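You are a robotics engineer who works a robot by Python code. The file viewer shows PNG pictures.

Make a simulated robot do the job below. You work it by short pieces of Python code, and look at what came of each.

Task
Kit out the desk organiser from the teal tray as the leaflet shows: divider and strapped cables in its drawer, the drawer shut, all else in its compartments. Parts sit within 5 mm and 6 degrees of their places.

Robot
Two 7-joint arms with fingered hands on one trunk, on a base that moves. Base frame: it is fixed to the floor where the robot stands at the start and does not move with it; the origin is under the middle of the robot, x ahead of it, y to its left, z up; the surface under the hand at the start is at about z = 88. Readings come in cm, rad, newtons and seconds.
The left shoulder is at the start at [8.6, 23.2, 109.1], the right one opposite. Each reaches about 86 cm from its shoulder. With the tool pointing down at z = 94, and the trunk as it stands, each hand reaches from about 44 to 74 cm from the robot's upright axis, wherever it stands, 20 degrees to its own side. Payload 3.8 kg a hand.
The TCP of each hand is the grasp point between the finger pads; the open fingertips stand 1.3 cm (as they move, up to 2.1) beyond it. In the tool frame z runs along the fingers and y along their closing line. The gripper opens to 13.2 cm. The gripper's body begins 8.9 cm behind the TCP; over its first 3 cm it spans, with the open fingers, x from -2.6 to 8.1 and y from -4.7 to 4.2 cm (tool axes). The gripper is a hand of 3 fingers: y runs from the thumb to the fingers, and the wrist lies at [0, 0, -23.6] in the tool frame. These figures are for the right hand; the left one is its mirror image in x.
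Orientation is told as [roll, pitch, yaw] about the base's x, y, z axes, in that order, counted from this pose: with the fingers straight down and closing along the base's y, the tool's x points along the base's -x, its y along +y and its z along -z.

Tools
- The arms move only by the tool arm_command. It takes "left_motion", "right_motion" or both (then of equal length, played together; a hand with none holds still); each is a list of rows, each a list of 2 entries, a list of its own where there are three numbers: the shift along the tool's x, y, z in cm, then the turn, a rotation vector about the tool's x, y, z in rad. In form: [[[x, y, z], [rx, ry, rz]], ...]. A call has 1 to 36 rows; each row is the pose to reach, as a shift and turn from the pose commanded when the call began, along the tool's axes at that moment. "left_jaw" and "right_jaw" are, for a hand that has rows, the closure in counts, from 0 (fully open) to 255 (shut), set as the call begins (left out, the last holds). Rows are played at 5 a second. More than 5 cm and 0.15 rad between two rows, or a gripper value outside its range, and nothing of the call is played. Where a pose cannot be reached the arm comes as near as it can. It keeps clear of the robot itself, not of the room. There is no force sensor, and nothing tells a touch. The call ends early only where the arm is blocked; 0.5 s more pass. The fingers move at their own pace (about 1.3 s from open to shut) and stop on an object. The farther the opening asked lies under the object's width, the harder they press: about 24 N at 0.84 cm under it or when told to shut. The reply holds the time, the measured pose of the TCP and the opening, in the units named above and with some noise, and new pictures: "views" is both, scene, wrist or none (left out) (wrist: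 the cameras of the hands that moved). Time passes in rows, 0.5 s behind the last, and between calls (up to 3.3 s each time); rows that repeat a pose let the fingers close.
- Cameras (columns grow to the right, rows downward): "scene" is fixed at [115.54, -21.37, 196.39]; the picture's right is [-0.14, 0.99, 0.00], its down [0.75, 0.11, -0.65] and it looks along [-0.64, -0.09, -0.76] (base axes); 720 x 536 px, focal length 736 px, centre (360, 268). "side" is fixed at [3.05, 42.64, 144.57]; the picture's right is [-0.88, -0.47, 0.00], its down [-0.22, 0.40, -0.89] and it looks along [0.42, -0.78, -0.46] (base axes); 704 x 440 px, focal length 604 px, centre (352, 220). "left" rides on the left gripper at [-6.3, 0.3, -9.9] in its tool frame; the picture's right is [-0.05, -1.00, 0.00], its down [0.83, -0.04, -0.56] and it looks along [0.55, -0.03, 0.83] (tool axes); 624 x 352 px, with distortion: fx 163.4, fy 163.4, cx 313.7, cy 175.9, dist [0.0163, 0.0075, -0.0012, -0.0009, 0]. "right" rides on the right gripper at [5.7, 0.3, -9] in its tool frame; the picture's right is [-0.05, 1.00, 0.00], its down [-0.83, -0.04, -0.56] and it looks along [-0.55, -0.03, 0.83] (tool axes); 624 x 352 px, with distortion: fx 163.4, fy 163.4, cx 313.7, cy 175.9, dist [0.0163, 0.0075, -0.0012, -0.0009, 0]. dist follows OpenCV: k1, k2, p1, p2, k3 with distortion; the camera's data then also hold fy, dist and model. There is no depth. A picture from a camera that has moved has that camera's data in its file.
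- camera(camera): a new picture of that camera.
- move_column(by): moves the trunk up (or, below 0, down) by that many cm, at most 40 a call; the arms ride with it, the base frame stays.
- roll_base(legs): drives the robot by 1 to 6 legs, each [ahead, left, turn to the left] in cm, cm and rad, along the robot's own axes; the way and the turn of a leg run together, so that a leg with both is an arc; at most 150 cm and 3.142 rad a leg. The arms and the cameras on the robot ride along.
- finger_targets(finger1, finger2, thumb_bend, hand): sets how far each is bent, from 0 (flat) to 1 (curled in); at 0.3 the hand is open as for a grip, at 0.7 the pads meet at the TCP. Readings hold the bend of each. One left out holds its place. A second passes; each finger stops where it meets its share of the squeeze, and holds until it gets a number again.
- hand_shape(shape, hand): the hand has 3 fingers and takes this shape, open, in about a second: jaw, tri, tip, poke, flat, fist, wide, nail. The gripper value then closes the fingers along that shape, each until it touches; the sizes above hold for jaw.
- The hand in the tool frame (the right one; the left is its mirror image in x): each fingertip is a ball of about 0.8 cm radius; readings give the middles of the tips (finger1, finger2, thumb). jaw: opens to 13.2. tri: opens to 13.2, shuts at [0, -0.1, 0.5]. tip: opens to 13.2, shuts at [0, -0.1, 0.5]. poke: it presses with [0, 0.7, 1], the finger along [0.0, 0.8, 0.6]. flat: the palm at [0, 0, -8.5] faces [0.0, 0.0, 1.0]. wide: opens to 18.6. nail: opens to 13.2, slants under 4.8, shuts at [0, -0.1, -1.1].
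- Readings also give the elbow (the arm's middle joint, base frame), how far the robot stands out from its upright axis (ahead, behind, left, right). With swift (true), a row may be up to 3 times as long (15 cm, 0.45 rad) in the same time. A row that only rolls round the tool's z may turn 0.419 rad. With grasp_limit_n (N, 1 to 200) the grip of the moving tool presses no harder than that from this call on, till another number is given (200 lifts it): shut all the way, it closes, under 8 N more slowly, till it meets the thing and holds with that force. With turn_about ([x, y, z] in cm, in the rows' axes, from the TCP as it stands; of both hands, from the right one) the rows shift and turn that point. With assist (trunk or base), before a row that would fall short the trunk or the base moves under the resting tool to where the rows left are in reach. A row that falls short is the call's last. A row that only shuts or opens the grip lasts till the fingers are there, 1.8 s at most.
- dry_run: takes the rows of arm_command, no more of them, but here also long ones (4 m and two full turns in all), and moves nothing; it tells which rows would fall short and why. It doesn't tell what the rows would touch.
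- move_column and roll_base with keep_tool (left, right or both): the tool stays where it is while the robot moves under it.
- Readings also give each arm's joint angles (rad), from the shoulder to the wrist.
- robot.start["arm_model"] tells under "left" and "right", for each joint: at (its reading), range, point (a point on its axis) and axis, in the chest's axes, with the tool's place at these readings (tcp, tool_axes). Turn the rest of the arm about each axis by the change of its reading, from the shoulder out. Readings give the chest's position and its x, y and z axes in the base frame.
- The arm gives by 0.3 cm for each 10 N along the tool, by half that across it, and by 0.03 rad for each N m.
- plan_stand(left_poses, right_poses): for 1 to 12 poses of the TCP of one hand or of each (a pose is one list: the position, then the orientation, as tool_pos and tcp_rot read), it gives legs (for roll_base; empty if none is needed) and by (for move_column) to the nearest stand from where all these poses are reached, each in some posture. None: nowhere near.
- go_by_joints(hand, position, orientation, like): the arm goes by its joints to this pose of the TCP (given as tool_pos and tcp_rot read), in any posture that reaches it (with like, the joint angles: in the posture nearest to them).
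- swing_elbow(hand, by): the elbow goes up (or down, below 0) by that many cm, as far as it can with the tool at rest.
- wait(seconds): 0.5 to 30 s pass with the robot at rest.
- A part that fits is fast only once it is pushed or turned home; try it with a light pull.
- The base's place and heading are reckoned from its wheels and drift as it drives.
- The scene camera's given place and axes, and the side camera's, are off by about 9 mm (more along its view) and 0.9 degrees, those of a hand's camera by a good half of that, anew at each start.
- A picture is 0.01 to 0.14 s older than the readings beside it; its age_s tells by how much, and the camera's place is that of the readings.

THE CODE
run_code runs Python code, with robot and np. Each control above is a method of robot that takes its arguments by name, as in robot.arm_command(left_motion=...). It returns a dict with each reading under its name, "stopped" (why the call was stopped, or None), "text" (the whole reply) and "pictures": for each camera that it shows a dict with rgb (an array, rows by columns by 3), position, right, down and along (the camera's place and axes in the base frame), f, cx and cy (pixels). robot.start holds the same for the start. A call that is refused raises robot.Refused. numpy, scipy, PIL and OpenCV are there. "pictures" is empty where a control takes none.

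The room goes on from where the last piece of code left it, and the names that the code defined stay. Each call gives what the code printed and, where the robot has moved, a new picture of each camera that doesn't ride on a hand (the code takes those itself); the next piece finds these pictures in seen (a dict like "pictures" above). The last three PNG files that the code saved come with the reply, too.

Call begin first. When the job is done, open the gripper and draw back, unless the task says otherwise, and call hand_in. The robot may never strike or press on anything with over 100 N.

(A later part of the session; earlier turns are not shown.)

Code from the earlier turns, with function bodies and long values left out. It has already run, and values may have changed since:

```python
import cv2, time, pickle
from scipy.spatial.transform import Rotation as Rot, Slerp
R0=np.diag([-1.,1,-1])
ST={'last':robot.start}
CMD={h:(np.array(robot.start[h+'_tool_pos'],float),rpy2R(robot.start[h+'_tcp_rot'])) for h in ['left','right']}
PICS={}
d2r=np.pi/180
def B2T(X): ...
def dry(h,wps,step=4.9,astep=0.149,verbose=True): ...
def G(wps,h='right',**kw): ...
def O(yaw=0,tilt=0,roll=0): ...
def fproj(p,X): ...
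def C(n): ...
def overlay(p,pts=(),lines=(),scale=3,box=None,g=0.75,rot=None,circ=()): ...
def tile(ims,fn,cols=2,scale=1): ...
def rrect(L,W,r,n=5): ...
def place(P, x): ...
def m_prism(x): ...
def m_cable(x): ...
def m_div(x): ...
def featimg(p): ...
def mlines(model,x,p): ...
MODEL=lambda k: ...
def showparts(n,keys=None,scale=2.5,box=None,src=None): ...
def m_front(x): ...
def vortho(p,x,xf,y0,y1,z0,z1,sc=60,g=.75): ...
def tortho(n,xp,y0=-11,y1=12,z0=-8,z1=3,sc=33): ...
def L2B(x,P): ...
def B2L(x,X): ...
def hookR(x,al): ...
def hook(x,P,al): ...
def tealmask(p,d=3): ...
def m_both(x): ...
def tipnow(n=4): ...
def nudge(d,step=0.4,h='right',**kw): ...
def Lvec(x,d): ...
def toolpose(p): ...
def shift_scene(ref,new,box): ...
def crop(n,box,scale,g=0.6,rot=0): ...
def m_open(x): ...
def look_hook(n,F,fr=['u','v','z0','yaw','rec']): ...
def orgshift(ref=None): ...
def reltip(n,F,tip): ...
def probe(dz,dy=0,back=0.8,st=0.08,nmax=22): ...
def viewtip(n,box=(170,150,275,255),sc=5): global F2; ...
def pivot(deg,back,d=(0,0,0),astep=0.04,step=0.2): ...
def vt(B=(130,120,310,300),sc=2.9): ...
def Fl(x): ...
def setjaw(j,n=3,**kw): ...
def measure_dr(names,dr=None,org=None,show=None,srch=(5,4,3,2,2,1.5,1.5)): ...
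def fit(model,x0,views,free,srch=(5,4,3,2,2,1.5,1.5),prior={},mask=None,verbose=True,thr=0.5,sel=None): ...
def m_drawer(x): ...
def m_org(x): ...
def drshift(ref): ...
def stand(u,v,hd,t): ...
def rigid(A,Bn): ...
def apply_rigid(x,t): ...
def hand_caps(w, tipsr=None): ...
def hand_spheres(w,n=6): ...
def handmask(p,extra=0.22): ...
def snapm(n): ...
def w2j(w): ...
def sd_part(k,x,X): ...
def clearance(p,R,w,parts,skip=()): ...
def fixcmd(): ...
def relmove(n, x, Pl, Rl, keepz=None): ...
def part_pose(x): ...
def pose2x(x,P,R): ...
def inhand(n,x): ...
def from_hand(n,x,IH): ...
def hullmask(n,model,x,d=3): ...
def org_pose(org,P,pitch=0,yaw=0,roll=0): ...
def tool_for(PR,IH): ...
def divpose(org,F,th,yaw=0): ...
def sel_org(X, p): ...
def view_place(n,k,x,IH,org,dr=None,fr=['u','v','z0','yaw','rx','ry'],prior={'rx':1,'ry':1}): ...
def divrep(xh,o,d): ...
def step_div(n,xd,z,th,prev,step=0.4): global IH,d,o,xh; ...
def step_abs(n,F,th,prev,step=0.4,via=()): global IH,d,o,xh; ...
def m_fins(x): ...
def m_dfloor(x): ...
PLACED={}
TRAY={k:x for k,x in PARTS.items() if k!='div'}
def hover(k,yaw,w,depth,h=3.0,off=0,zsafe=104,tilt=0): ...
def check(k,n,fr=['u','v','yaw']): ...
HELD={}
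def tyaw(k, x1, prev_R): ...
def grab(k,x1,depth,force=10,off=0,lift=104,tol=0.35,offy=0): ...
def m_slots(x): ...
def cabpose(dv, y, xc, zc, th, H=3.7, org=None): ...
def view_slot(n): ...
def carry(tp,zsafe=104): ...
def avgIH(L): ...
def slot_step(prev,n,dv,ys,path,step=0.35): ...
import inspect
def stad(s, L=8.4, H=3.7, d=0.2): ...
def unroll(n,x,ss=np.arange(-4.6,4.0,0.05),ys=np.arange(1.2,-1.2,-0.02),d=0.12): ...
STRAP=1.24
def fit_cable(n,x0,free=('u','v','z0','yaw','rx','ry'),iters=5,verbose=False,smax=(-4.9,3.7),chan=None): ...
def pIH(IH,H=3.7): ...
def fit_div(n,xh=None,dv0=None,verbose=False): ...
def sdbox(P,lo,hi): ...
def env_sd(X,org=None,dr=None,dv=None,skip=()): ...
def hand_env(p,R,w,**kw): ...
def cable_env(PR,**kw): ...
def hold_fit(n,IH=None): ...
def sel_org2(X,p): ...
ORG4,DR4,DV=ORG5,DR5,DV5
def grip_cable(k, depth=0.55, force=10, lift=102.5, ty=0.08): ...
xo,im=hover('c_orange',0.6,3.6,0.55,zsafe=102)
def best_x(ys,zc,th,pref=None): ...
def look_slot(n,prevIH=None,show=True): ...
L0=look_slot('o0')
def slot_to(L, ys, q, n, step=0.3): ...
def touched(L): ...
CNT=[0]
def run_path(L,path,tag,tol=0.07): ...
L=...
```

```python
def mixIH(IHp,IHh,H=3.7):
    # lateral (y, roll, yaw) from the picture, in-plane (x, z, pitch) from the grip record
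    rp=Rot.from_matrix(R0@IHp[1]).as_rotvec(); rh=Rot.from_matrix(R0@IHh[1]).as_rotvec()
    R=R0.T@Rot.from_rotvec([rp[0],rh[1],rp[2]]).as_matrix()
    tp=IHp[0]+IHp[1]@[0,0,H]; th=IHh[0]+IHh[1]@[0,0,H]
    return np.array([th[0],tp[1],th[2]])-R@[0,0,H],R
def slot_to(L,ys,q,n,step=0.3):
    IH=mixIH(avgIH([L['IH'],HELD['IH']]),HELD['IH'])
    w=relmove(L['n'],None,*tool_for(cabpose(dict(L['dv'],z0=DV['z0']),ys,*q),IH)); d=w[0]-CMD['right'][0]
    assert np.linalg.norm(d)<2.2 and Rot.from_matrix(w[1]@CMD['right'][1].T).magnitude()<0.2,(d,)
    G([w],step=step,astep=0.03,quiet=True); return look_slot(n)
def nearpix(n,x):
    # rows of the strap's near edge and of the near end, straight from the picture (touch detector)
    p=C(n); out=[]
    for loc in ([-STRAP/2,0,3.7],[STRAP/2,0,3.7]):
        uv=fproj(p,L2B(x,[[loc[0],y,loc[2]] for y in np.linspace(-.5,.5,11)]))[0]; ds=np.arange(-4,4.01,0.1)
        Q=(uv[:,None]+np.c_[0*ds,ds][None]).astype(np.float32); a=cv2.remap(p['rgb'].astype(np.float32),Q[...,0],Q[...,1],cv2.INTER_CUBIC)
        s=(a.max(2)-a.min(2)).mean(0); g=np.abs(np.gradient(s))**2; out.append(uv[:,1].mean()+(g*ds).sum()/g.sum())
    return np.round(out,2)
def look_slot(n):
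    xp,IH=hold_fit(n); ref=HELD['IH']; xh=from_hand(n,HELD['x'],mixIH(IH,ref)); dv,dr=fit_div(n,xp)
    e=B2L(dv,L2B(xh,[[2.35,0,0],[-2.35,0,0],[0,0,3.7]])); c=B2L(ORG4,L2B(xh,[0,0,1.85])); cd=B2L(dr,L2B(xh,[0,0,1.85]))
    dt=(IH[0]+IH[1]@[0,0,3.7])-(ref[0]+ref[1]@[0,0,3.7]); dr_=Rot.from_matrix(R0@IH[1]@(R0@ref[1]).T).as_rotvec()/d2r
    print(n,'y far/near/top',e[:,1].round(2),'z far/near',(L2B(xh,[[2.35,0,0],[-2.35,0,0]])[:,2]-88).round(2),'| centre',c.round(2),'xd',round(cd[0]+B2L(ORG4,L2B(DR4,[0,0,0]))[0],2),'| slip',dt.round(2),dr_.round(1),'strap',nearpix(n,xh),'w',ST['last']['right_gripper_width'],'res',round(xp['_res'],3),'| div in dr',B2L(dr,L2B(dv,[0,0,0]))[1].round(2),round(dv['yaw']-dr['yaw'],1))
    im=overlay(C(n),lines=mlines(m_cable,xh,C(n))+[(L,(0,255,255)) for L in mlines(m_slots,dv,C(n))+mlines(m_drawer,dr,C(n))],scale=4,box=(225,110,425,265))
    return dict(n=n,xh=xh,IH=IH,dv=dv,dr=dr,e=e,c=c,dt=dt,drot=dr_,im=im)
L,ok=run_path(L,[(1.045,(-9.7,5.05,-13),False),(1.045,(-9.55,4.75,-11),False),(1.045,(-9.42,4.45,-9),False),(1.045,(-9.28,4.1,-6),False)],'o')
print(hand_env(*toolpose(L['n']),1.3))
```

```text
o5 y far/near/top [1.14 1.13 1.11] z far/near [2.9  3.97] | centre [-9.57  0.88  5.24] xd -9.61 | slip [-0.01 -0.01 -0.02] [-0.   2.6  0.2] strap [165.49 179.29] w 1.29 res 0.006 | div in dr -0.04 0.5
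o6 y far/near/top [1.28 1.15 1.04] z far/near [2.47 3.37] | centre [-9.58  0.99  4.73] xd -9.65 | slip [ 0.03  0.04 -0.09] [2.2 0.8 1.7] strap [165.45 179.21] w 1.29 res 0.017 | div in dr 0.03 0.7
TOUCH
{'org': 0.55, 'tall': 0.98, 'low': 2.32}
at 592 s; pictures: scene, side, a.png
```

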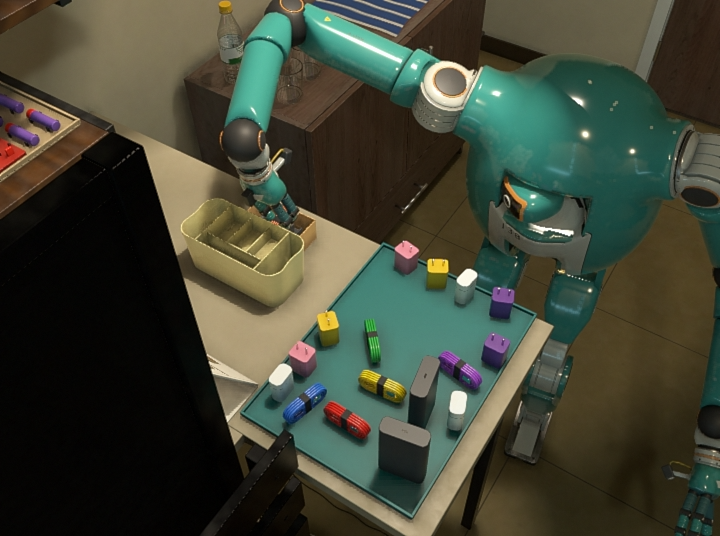

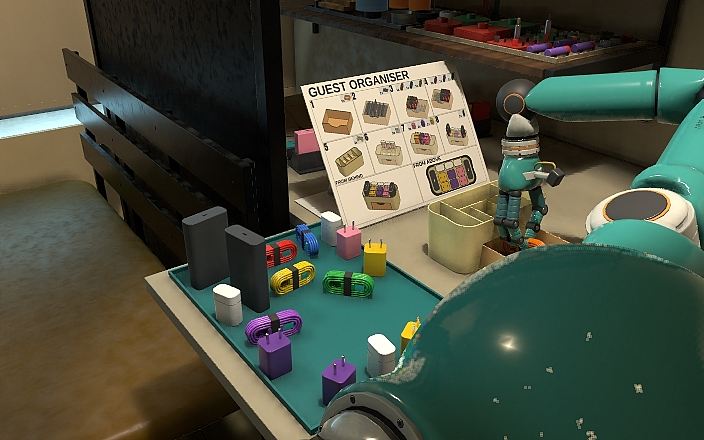

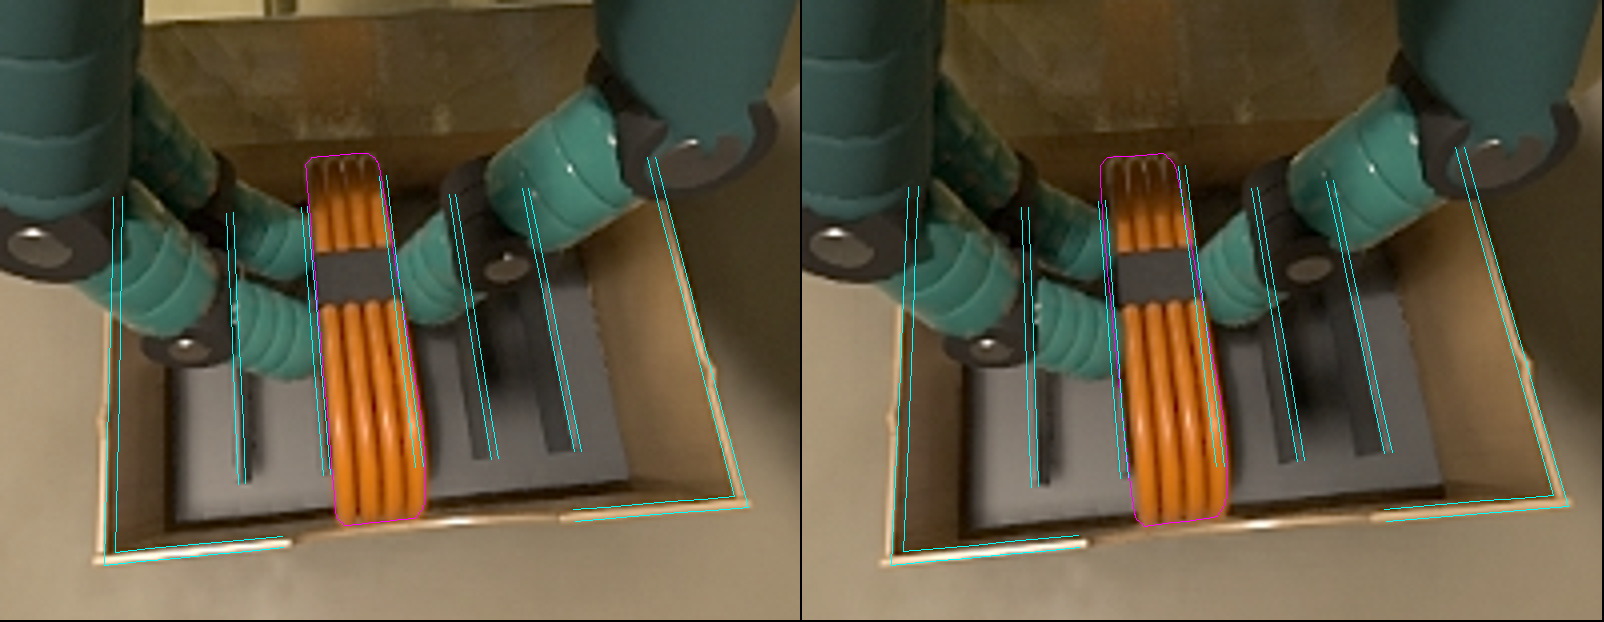

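```python
src=inspect.getsource(fit_cable).replace("g=np.log(p['rgb'].astype(np.float32).max(2)+8)","a_=p['rgb'].astype(np.float32); g=a_.max(2)-a_.min(2); g=np.log(g+25)").replace("def fit_cable(","def fit_cable2(")
exec(src)
for n in ['c_orange_l','o0','o1','o2','o3','o4','o5','o6']:
    xa=fit_cable(n,from_hand(n,HELD['x'],HELD['IH'])); xb=fit_cable2(n,from_hand(n,HELD['x'],HELD['IH']))
    print(n,pIH(inhand(n,xa)),round(xa['_res'],3),'|',pIH(inhand(n,xb)),round(xb['_res'],3))
for n,xx in [('u5',dict(TRAY['c_orange'],u=35.99,v=-27.36)),('u6',dict(TRAY['c_orange'],u=36.15,v=-27.43)),('c_orange_h',TRAY['c_orange']),('c_orange_g0',TRAY['c_orange'])]:
    xa=fit_cable(n,xx); xb=fit_cable2(n,xx); print(n,round(xa['rx'],1),round(xb['rx'],1),round(xa['_res'],3),round(xb['_res'],3))
```

```text
c_orange_l bottom [-0.13  0.1   3.69] top [ 0.03  0.14 -0.01] rot [-0.5 -2.4  2.3] 0.006 | bottom [-0.16  0.08  3.71] top [0.01 0.12 0.01] rot [-0.7 -2.7  2.1] 0.005
o0 bottom [-0.06  0.05  3.66] top [-0.    0.14 -0.04] rot [-1.4 -0.9  1.9] 0.004 | bottom [-0.07  0.06  3.68] top [-0.01  0.13 -0.02] rot [-1.1 -0.9  1.9] 0.005
o1 bottom [-0.07  0.05  3.36] top [ 0.12  0.1  -0.33] rot [-0.8 -3.   2.5] 0.004 | bottom [-0.09  0.06  3.38] top [ 0.12  0.09 -0.31] rot [-0.6 -3.2  2.5] 0.005
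o2 bottom [0.05 0.08 3.6 ] top [ 0.01  0.14 -0.1 ] rot [-1.   0.7  2.2] 0.004 | bottom [0.04 0.08 3.62] top [ 0.    0.13 -0.08] rot [-0.8  0.6  2.2] 0.004
o3 bottom [-0.    0.08  3.54] top [ 0.06  0.14 -0.16] rot [-0.9 -1.   2.4] 0.006 | bottom [-0.01  0.09  3.55] top [ 0.06  0.13 -0.15] rot [-0.6 -1.1  2.4] 0.005
o4 bottom [0.02 0.05 3.67] top [-0.01  0.13 -0.03] rot [-1.2  0.6  2.2] 0.006 | bottom [0.01 0.06 3.68] top [-0.02  0.12 -0.02] rot [-0.9  0.4  2.3] 0.005
o5 bottom [0.08 0.06 3.64] top [ 0.01  0.13 -0.06] rot [-1.   1.1  2.3] 0.006 | bottom [0.07 0.07 3.65] top [ 0.01  0.12 -0.04] rot [-0.7  1.   2.3] 0.005
o6 bottom [-0.01  0.26  3.58] top [ 0.04  0.18 -0.12] rot [ 1.2 -0.8  3.6] 0.017 | bottom [-0.06  0.07  3.59] top [ 0.03  0.12 -0.1 ] rot [-0.8 -1.4  2.4] 0.005
u5 1.1 0.5 0.004 0.004
u6 1.7 1.0 0.004 0.004
c_orange_h 0.2 -0.0 0.006 0.007
c_orange_g0 1.3 0.8 0.004 0.004
at 592 s; pictures: none, as the robot has not moved
```

```python
fit_cable=fit_cable2
L=look_slot('o7'); CNT[0]=7
L,ok=run_path(L,[(1.045,(-9.42,4.4,-9),False),(1.045,(-9.28,4.05,-6),False),(1.045,(-9.2,3.8,-4),False)],'o')
print(hand_env(*toolpose(L['n']),1.3))
```

```text
o7 y far/near/top [1.13 1.12 1.07] z far/near [2.47 3.37] | centre [-9.58  0.88  4.73] xd -9.64 | slip [ 0.03 -0.02 -0.09] [ 0.4 -0.   0.2] strap [165.43 179.29] w 1.29 res 0.004 | div in dr -0.06 0.6
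o8 y far/near/top [1.   1.03 0.97] z far/near [2.15 2.87] | centre [-9.46  0.72  4.34] xd -9.52 | slip [ 0.06 -0.02 -0.13] [ 0.5  0.2 -0.2] strap [165.45 179.37] w 1.3 res 0.005 | div in dr -0.05 0.4
o9 y far/near/top [0.97 1.   1.  ] z far/near [1.92 2.41] | centre [-9.33  0.63  4.01] xd -9.39 | slip [ 0.   -0.04 -0.05] [-0.1 -0.2 -0.5] strap [165.45 179.37] w 1.3 res 0.004 | div in dr -0.21 -0.0
o10 y far/near/top [1.01 1.04 1.03] z far/near [2.   2.32] | centre [-9.19  0.63  4.  ] xd -9.19 | slip [-0.   -0.04 -0.04] [-0.3 -0.1 -0.4] strap [165.44 179.33] w 1.3 res 0.003 | div in dr -0.17 -0.1
{'tall': 0.38, 'org': 0.86, 'low': 1.75}
at 596 s; pictures: scene, side, a.png
```

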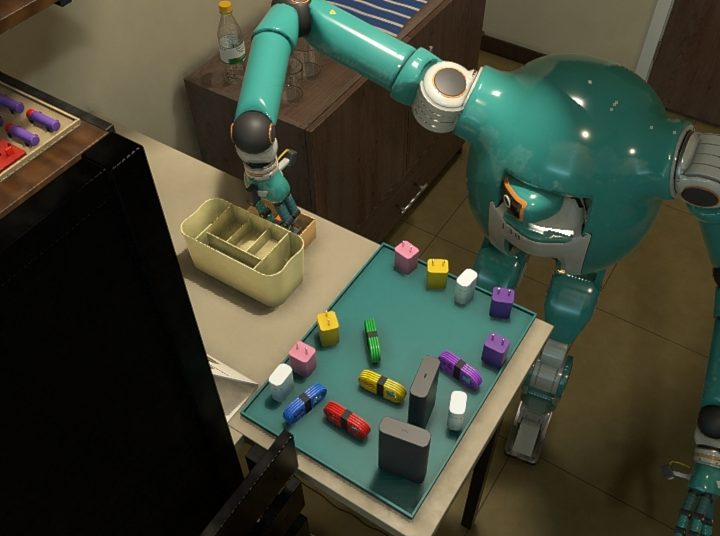

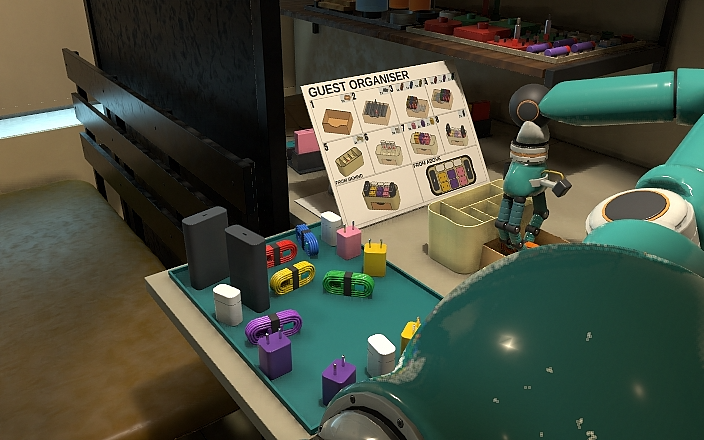

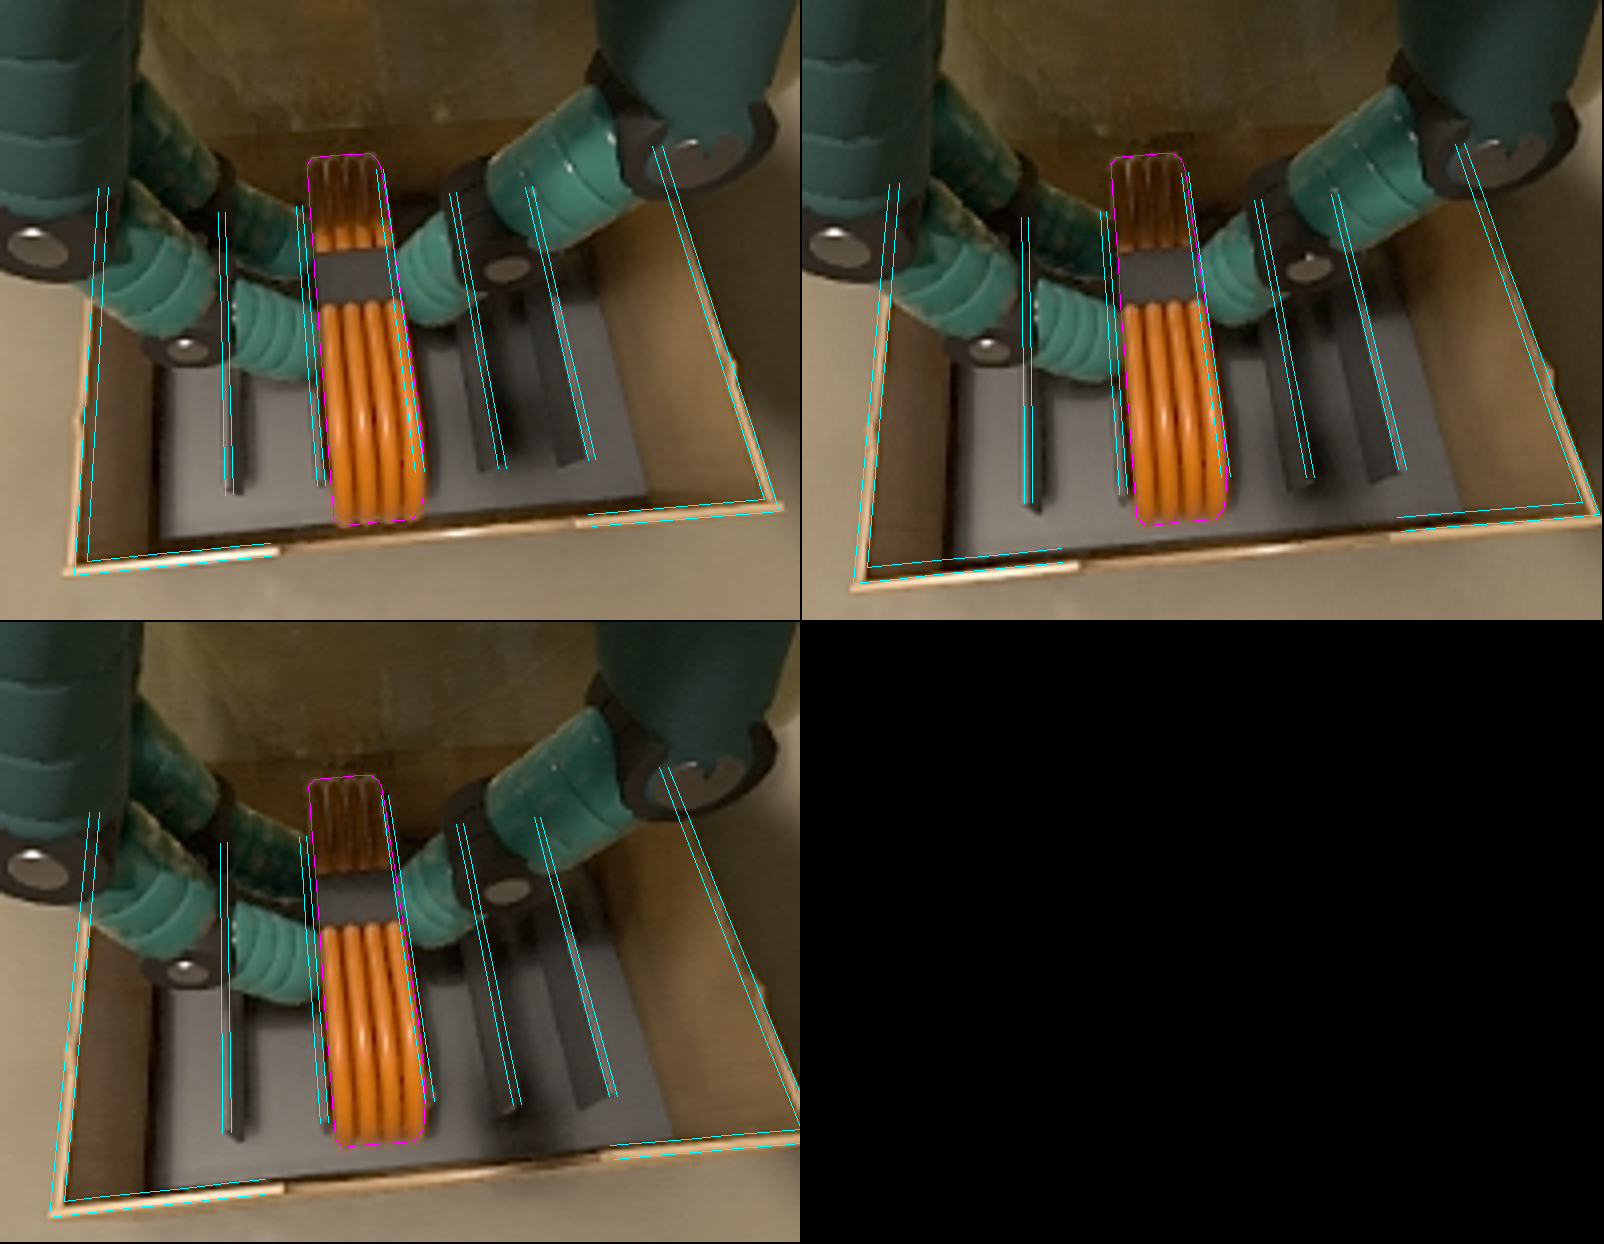

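```python
nudge(Lvec(DV,[0.06,0,-0.2]),0.2); L=look_slot('o11')
def release_cable(k,L,wopen=2.4,up=4.0):
    r=setjaw(w2j(wopen),5); n=k+'_r0'; snapm(n)
    nudge([0,0,1.0],0.4); nudge(Lvec(DV,[-0.5,0,up-1.0]),1.0); n1=k+'_r1'; snapm(n1)
    out=[]
    c=B2L(L['dv'],L2B(L['xh'],[0,0,1.85]))
    for m in (n,n1):
        P=L2B(L['dv'],[c[0],c[1],0.11]); x=pose2x(HELD['x'],P,part_pose(L['dv'])[1]); x=fit(m_cable,x,[m],['u','v'],srch=(3,2,1.5),verbose=False,prior={'u':0.3,'v':0.15}); x=fit_cable(m,x)
        dv,dr=fit_div(m,x)
        print(m,'far/near/top in div',B2L(dv,L2B(x,[[2.35,0,0],[-2.35,0,0],[0,0,3.7]])).round(2).tolist(),'centre in drawer',B2L(dr,L2B(x,[0,0,1.85])).round(2),'res',round(x['_res'],3))
        out.append(overlay(C(m),lines=mlines(m_cable,x,C(m))+[(l,(0,255,255)) for l in mlines(m_slots,dv,C(m))+mlines(m_drawer,dr,C(m))],scale=4,box=(225,110,425,265)))
        out.append(crop(m,(225,110,425,265),4,g=0.6))
    PLACED[k]=dict(pose2x(x,L2B(DV,np.r_[B2L(dv,L2B(x,[0,0,0]))[:2],0.15]),part_pose(DV)[1])); TRAY.pop(k,None); HELD['k']=None
    tile(out,'a.png')
release_cable('c_orange',L)
```

```text
o11 y far/near/top [1.04 1.08 1.07] z far/near [1.69 2.03] | centre [-9.18  0.71  3.71] xd -9.18 | slip [ 0.02 -0.04 -0.07] [-0.3 -0.  -0.5] strap [165.42 179.28] w 1.3 res 0.003 | div in dr -0.12 0.7
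c_orange_r0 far/near/top in div [[2.02, 1.01, -0.1], [-2.68, 0.99, -0.03], [-0.27, 1.01, 3.63]] centre in drawer [4.71 0.88 2.41] res 0.006
c_orange_r1 far/near/top in div [[1.6, 1.14, 0.96], [-3.1, 1.1, 1.13], [-0.61, 1.08, 4.74]] centre in drawer [4.31 0.99 3.51] res 0.011
at 602 s; pictures: scene, side, a.png
```

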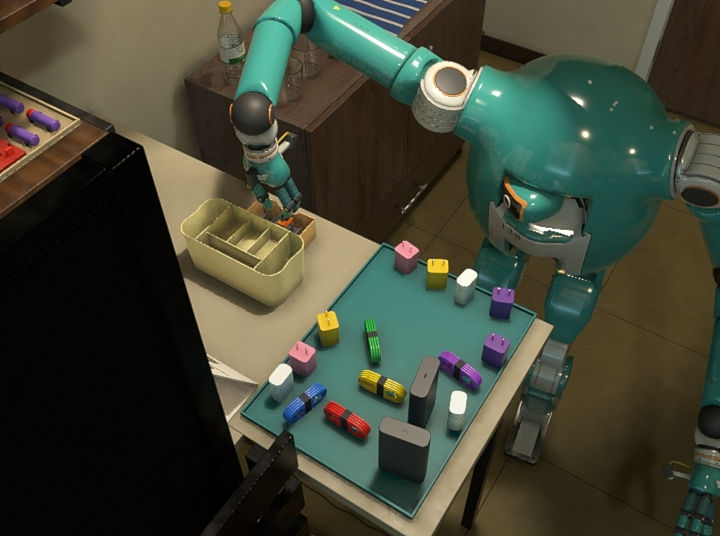

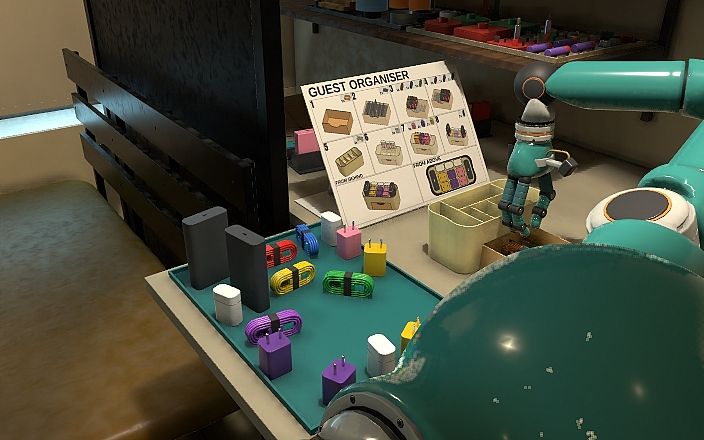

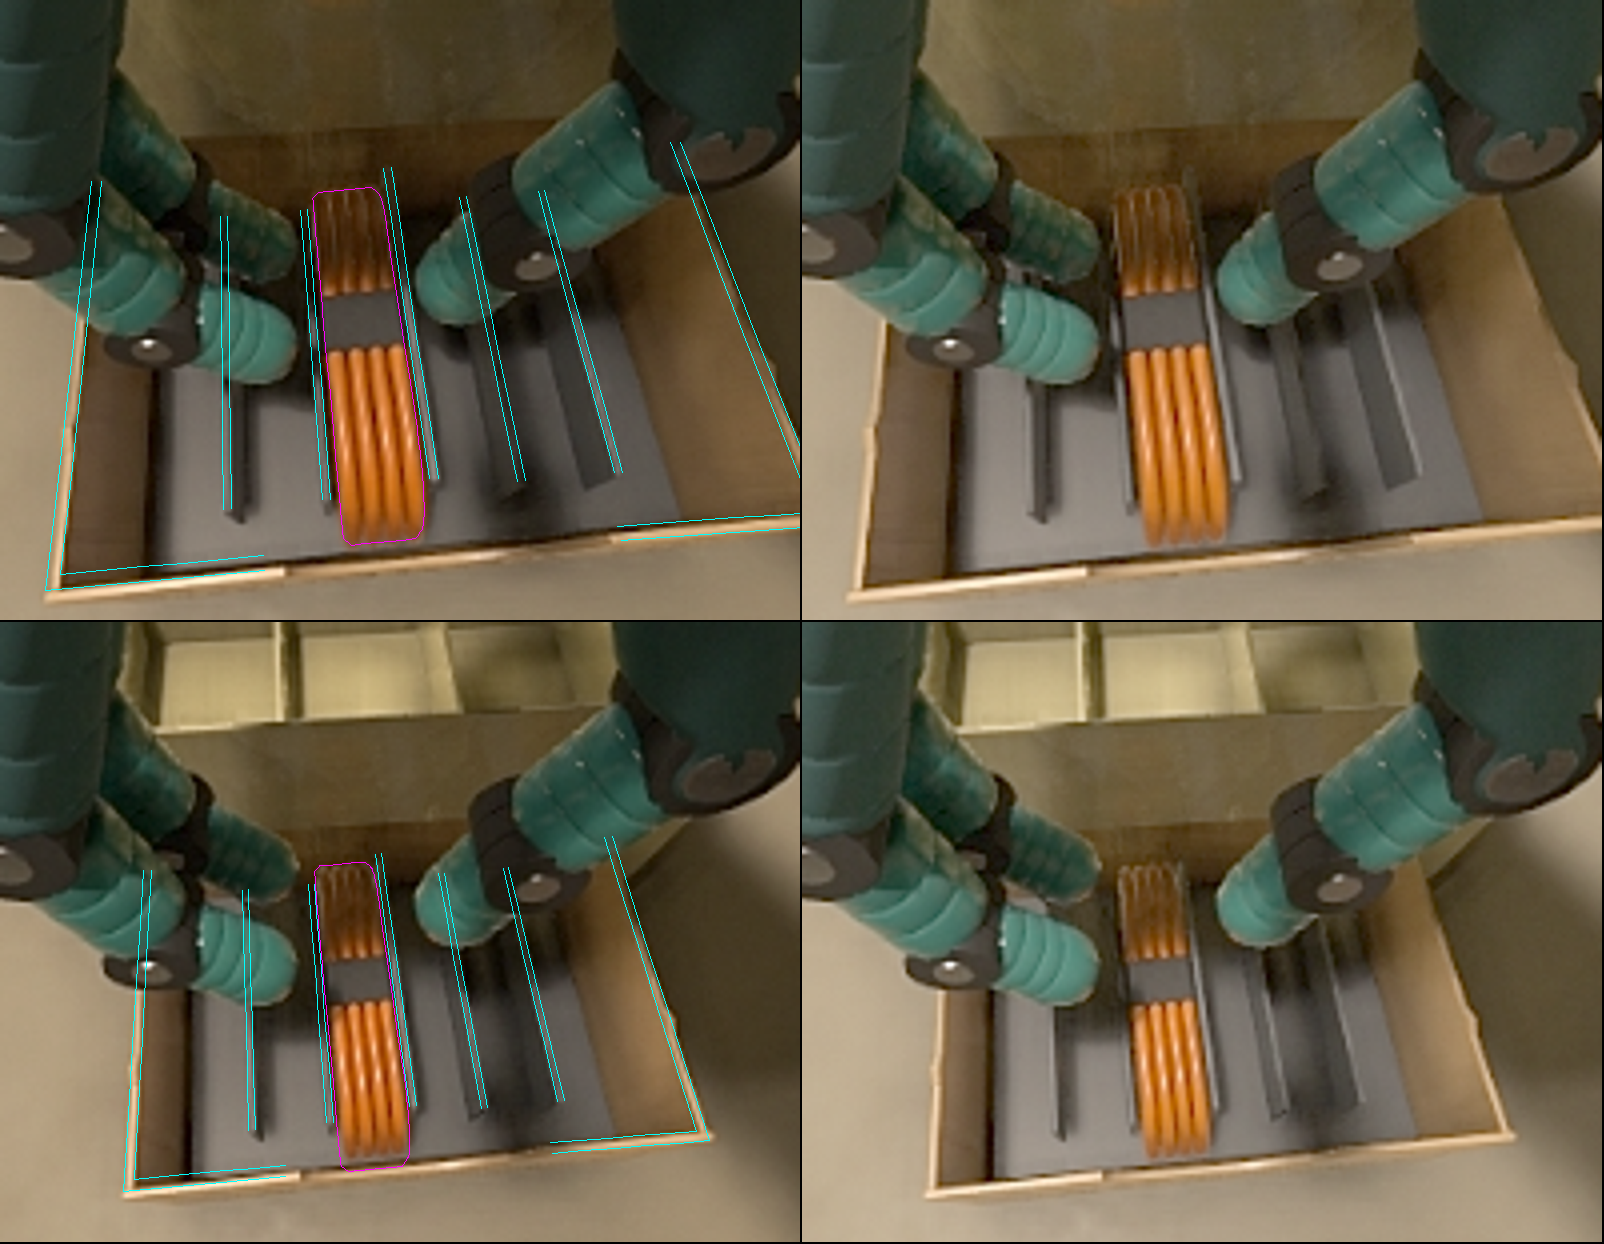

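```python
def m_cab2(x):
    P,h,l=m_cable(x); n0=len(P); S=place(np.array([[a,b,x['H']+0.01] for a in(STRAP/2,-STRAP/2) for b in(0.6,-0.6)]),x)
    return np.vstack([P,S]),True,[[n0,n0+1],[n0+2,n0+3]]
def m_strap(x):
    return place(np.array([[a,b,x['H']+0.01] for a in(STRAP/2,-STRAP/2) for b in(0.6,-0.6)]),x),False,[[0,1],[2,3]]
names=[]; fixcmd()
for i,(X,Y,Z,yw,tl) in enumerate([(-9.2,0,11.5,0,0),(-7,0,12.5,0,-10),(-9,-4,11.5,0,0),(-9,5,11.5,0,0)]):
    G([(L2B(ORG4,[X,Y,Z]),O(ORG4['yaw']+yw,tl))],step=1.2,jaw=w2j(7),quiet=True); n=f'x{i}'; snapm(n); names.append(n)
xo=dict(PLACED['c_orange']); xo=pose2x(xo,L2B(DV,[-0.15,1.03,0.11]),part_pose(DV)[1])
ims=[]
for n in names:
    dr=fit(m_drawer,DR4,[n],['u','v','yaw','z0'],srch=(4,3,2,1.5,1.2,1),verbose=False,prior={'z0':0.15})
    sh=lambda x: dict(x,u=x['u']+dr['u']-DR4['u'],v=x['v']+dr['v']-DR4['v'],z0=x['z0']+dr['z0']-DR4['z0'])
    xs_=fit(m_strap,sh(xo),[n],['u'],srch=(4,3,2,1.5),verbose=False)
    PICS[n]['mask']=handmask(PICS[n])|hullmask(n,m_cable,xs_,2)
    dv=fit(m_div,sh(DV),[n],['u','v','yaw'],srch=(2,1.5,1.2,1),verbose=False)
    print(n,'drawer',[round(dr[a]-DR4[a],2) for a in('u','v','yaw','z0')],'cable in drawer',B2L(dr,L2B(xs_,[0,0,1.85])).round(2),'div in drawer',B2L(dr,L2B(dv,[0,0,0])).round(2))
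    ims.append(overlay(C(n),lines=mlines(m_cab2,xs_,C(n))+[(l,(0,255,255)) for l in mlines(m_div,dv,C(n))+mlines(m_drawer,dr,C(n))],scale=4,box=(225,130,425,290),g=0.6))
tile(ims,'a.png')
```

```text
x0 drawer [-0.06, -0.23, 0.83, -0.18] cable in drawer [4.79 0.79 2.75] div in drawer [ 5.09 -0.14  0.8 ]
x1 drawer [0.03, -0.34, 0.84, -0.2] cable in drawer [4.7  0.78 2.75] div in drawer [ 4.92 -0.1   0.8 ]
x2 drawer [-0.0, -0.26, 0.74, -0.2] cable in drawer [4.78 0.79 2.75] div in drawer [ 5.06 -0.09  0.8 ]
x3 drawer [-0.07, -0.27, 0.7, 0.14] cable in drawer [4.76 0.8  2.75] div in drawer [ 4.98 -0.21  0.8 ]
at 609 s; pictures: scene, side, a.png
```

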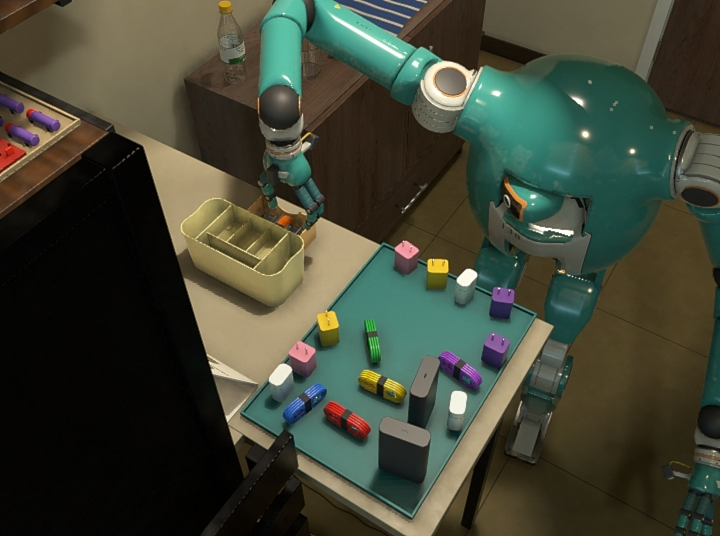

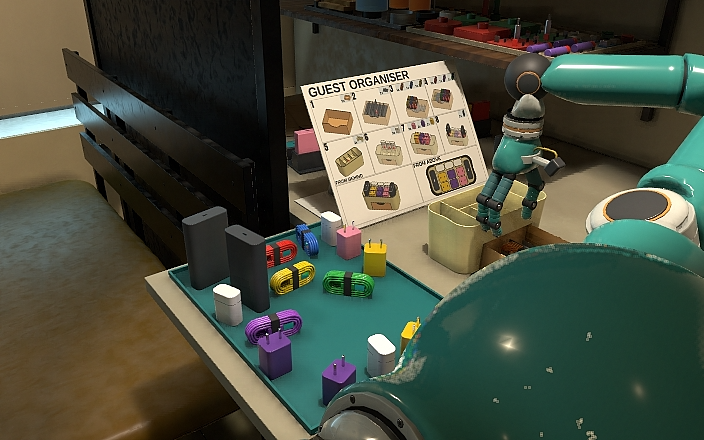

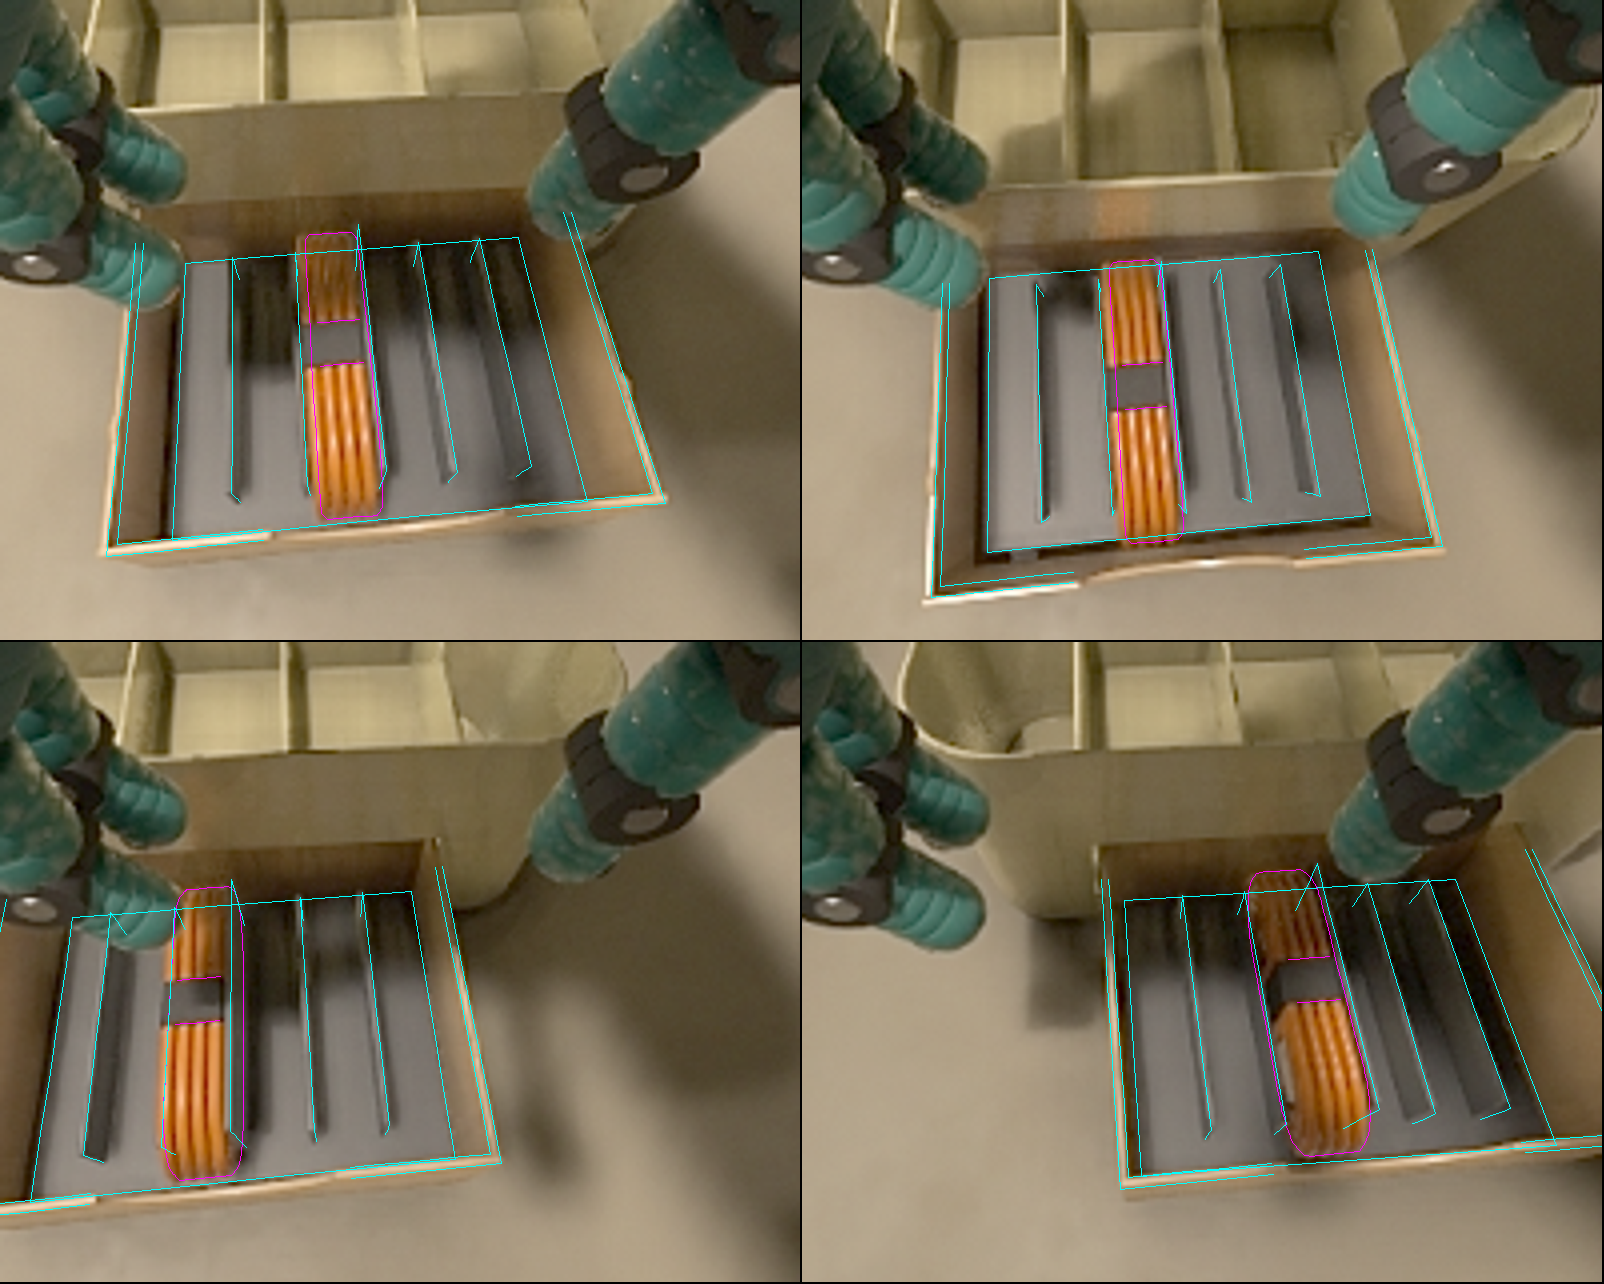

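```python
DRn=fit(m_drawer,dict(DR4,v=DR4['v']-0.27,yaw=DR4['yaw']+0.8),names,['u','v','yaw'],srch=(2,1.5,1.2,1))
def rebase(x,old,new):
    P,R=part_pose(x); Pl=B2L(old,P); return dict(x,**{k:v for k,v in zip('uv',B2T(L2B(dict(new,z0=old['z0']),Pl))[:2])},yaw=x['yaw']+new['yaw']-old['yaw'])
DVn=fit(m_div,rebase(DV,DR4,DRn),names,['u','v','yaw'],srch=(2,1.5,1.2,1))
DR4,DV=DRn,DVn
PLACED['c_orange']=pose2x(xo,L2B(DV,[-0.24,1.03,0.11]),part_pose(DV)[1])
print(B2L(DR4,L2B(DV,[0,0,0])),B2L(ORG4,L2B(DR4,[[0,0,0],[9.85,0,0]])))
for k in ['c_blue','c_red','c_yellow','c_green','c_purple']:
    x=TRAY[k]
    for yw in (x['yaw'],x['yaw']-180):
        if abs(yw)>135: continue
        Rg=O(yw,0); Pg=L2B(x,[0,0,3.6]); print(k,round(yw),dry('right',[(np.r_[CMD['right'][0][:2],104],CMD['right'][1]),(np.r_[Pg[:2],104],Rg),(Pg,Rg)]),clearance(Pg,Rg,3.4,TRAY,[k]))
```

```text
{'u': 34.09, 'v': -41.05, 'yaw': -0.25} n 1062 med 0.36 sd [0.01 0.01 0.07]
{'u': 39.15, 'v': -41.22, 'yaw': -0.12} n 1708 med 0.28 sd [0.01 0.01 0.1 ]
[ 5.06 -0.15  0.8 ] [[-14.15  -0.44  -0.12]
 [ -4.31  -0.17  -0.12]]
c_blue -15 True {'case3': -0.73, 'c_red': -0.1, 'pink2': 3.04}
c_red 86 True {'c_yellow': 2.37, 'c_blue': 3.88, 'bank2': 4.76}
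c_red -94 True {'bank2': -0.29, 'c_yellow': 3.17, 'bank1': 3.3}
c_yellow 93 True {'c_green': 1.5, 'bank1': 3.25, 'c_red': 3.35}
c_yellow -87 True {'bank1': -0.75, 'c_green': 2.53, 'c_red': 2.55}
c_green 41 True {'yellow2': 1.7, 'pink2': 5.41, 'c_yellow': 5.43}
c_purple 78 True {'purple2': -0.11, 'bank1': 0.6, 'case2': 2.59}
c_purple -102 True {'bank1': 0.61, 'purple2': 0.85, 'case2': 1.35}
at 609 s; pictures: scene, side
```

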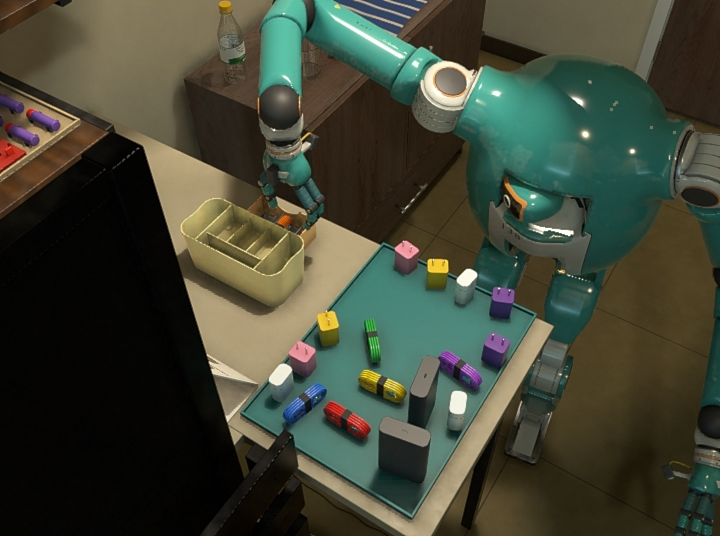

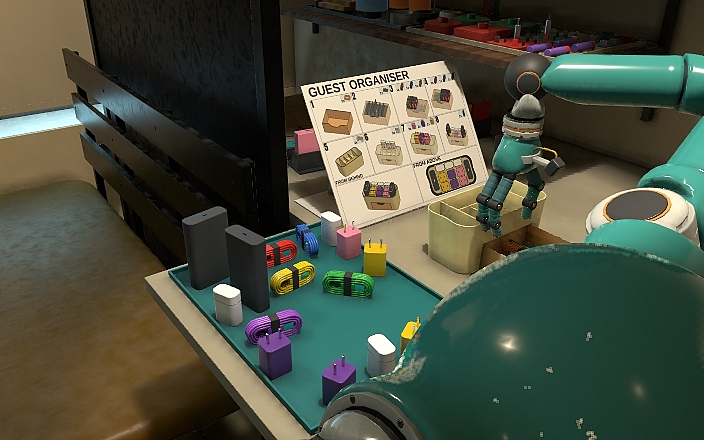

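```python
print(TRAY['case3'])
x1,im=hover('case3',TRAY['case3']['yaw'],4.0,1.0)
tile([im,showparts('case3_h',scale=2.2,src=TRAY,box=(130,20,500,352))],'a.png')
```

```text
{'L': 4.17, 'W': 2.49, 'r': 0.88, 'H': 5.45, 'z0': 88.6, 'u': np.float64(67.29493448202928), 'v': np.float64(-19.254437880218184), 'yaw': np.float64(0.5525241645733552)}
clearance {'c_blue': 0.6, 'pink2': 2.36, 'c_red': 4.42}
{'u': 67.34, 'v': -19.22, 'yaw': 0.06} n 201 med 0.15 sd [0.02 0.01 0.71]
case3 moved by [np.float64(0.04), np.float64(0.03), np.float64(-0.5)] tcp in part [-0.01 -0.02  7.77]  [ 0.   0.  -0.1] rot_err [0.001, -0.0, -0.002] w 4.12 q [1.861, 0.963, -1.244, 1.019, 1.635, -1.669, -1.038] elb [24.26, -45.71, 117.03] stopped None
at 614 s; pictures: scene, side, a.png
```

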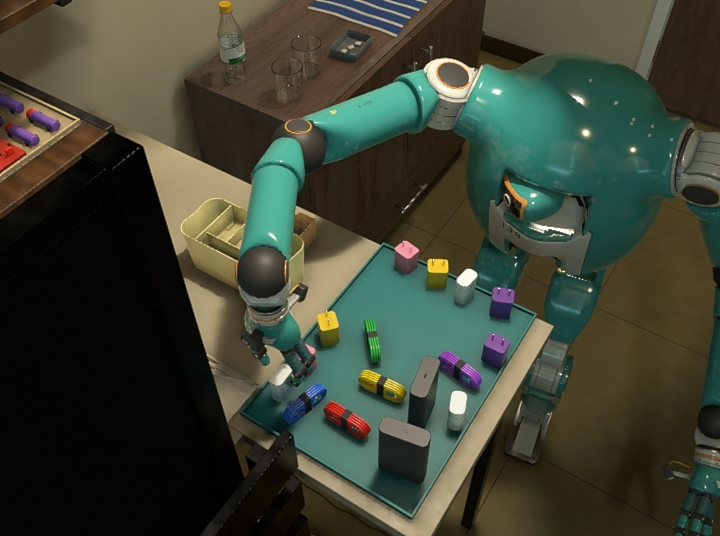

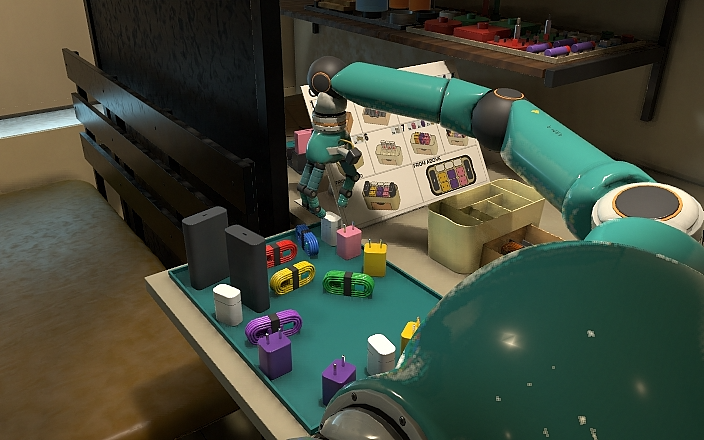

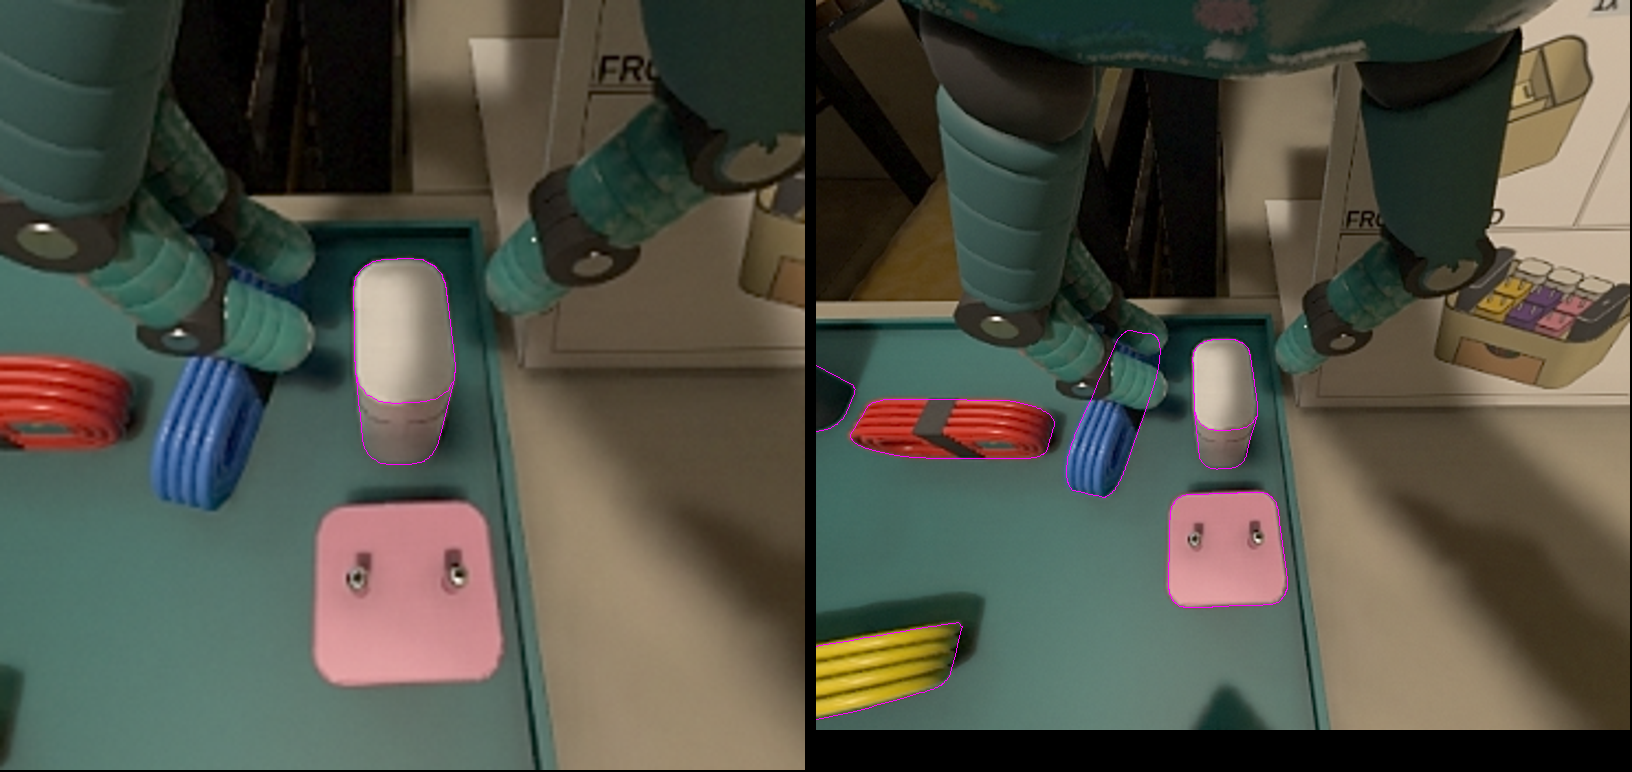

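```python
tile(grab('case3',x1,1.0,force=8,offy=-0.05),'a.png'); print(pIH(HELD['IH'],5.45))
```

```text
{'u': 67.22, 'v': -19.34, 'yaw': 0.01} n 184 med 0.21 sd [0.02 0.01 0.66]
case3 moved by [-0.12, -0.12, -0.05] tcp in part [ 0.21 -0.06  4.74] .17 -0.12 -0.24] rot_err [0.004, -0.002, 0.005] w 4.12 q [1.812, 0.955, -1.244, 1.028, 1.616, -1.623, -1.037] elb [24.41, -45.53, 115.44] stopped None
{'u': 67.2, 'v': -19.31, 'yaw': -0.06} n 197 med 0.15 sd [0.02 0.01 0.64]
case3 moved by [-0.14, -0.09, -0.12] tcp in part [-0.13 -0.06  4.99] .03 -0.09 -0.14] rot_err [0.005, -0.002, -0.003] w 4.12 q [1.829, 0.972, -1.279, 1.054, 1.646, -1.609, -1.014] elb [23.72, -46.3, 115.66] stopped None
width 2.09
{'u': 67.44, 'v': -19.29, 'z0': 98.84, 'yaw': -2.24, 'rx': -0.76, 'ry': -0.47} n 132 med 0.14 sd [0.04 0.04 0.06 1.   0.49 0.38]
in hand [-0.24  0.02  5.05] moved [-0.11 -0.02  0.06] [ 0.69 -0.57  2.19] w 2.09
bottom [-0.24  0.02  5.05] top [-0.19  0.1  -0.4 ] rot [-0.8 -0.5 -2.2]
at 623 s; pictures: scene, side, a.png
```

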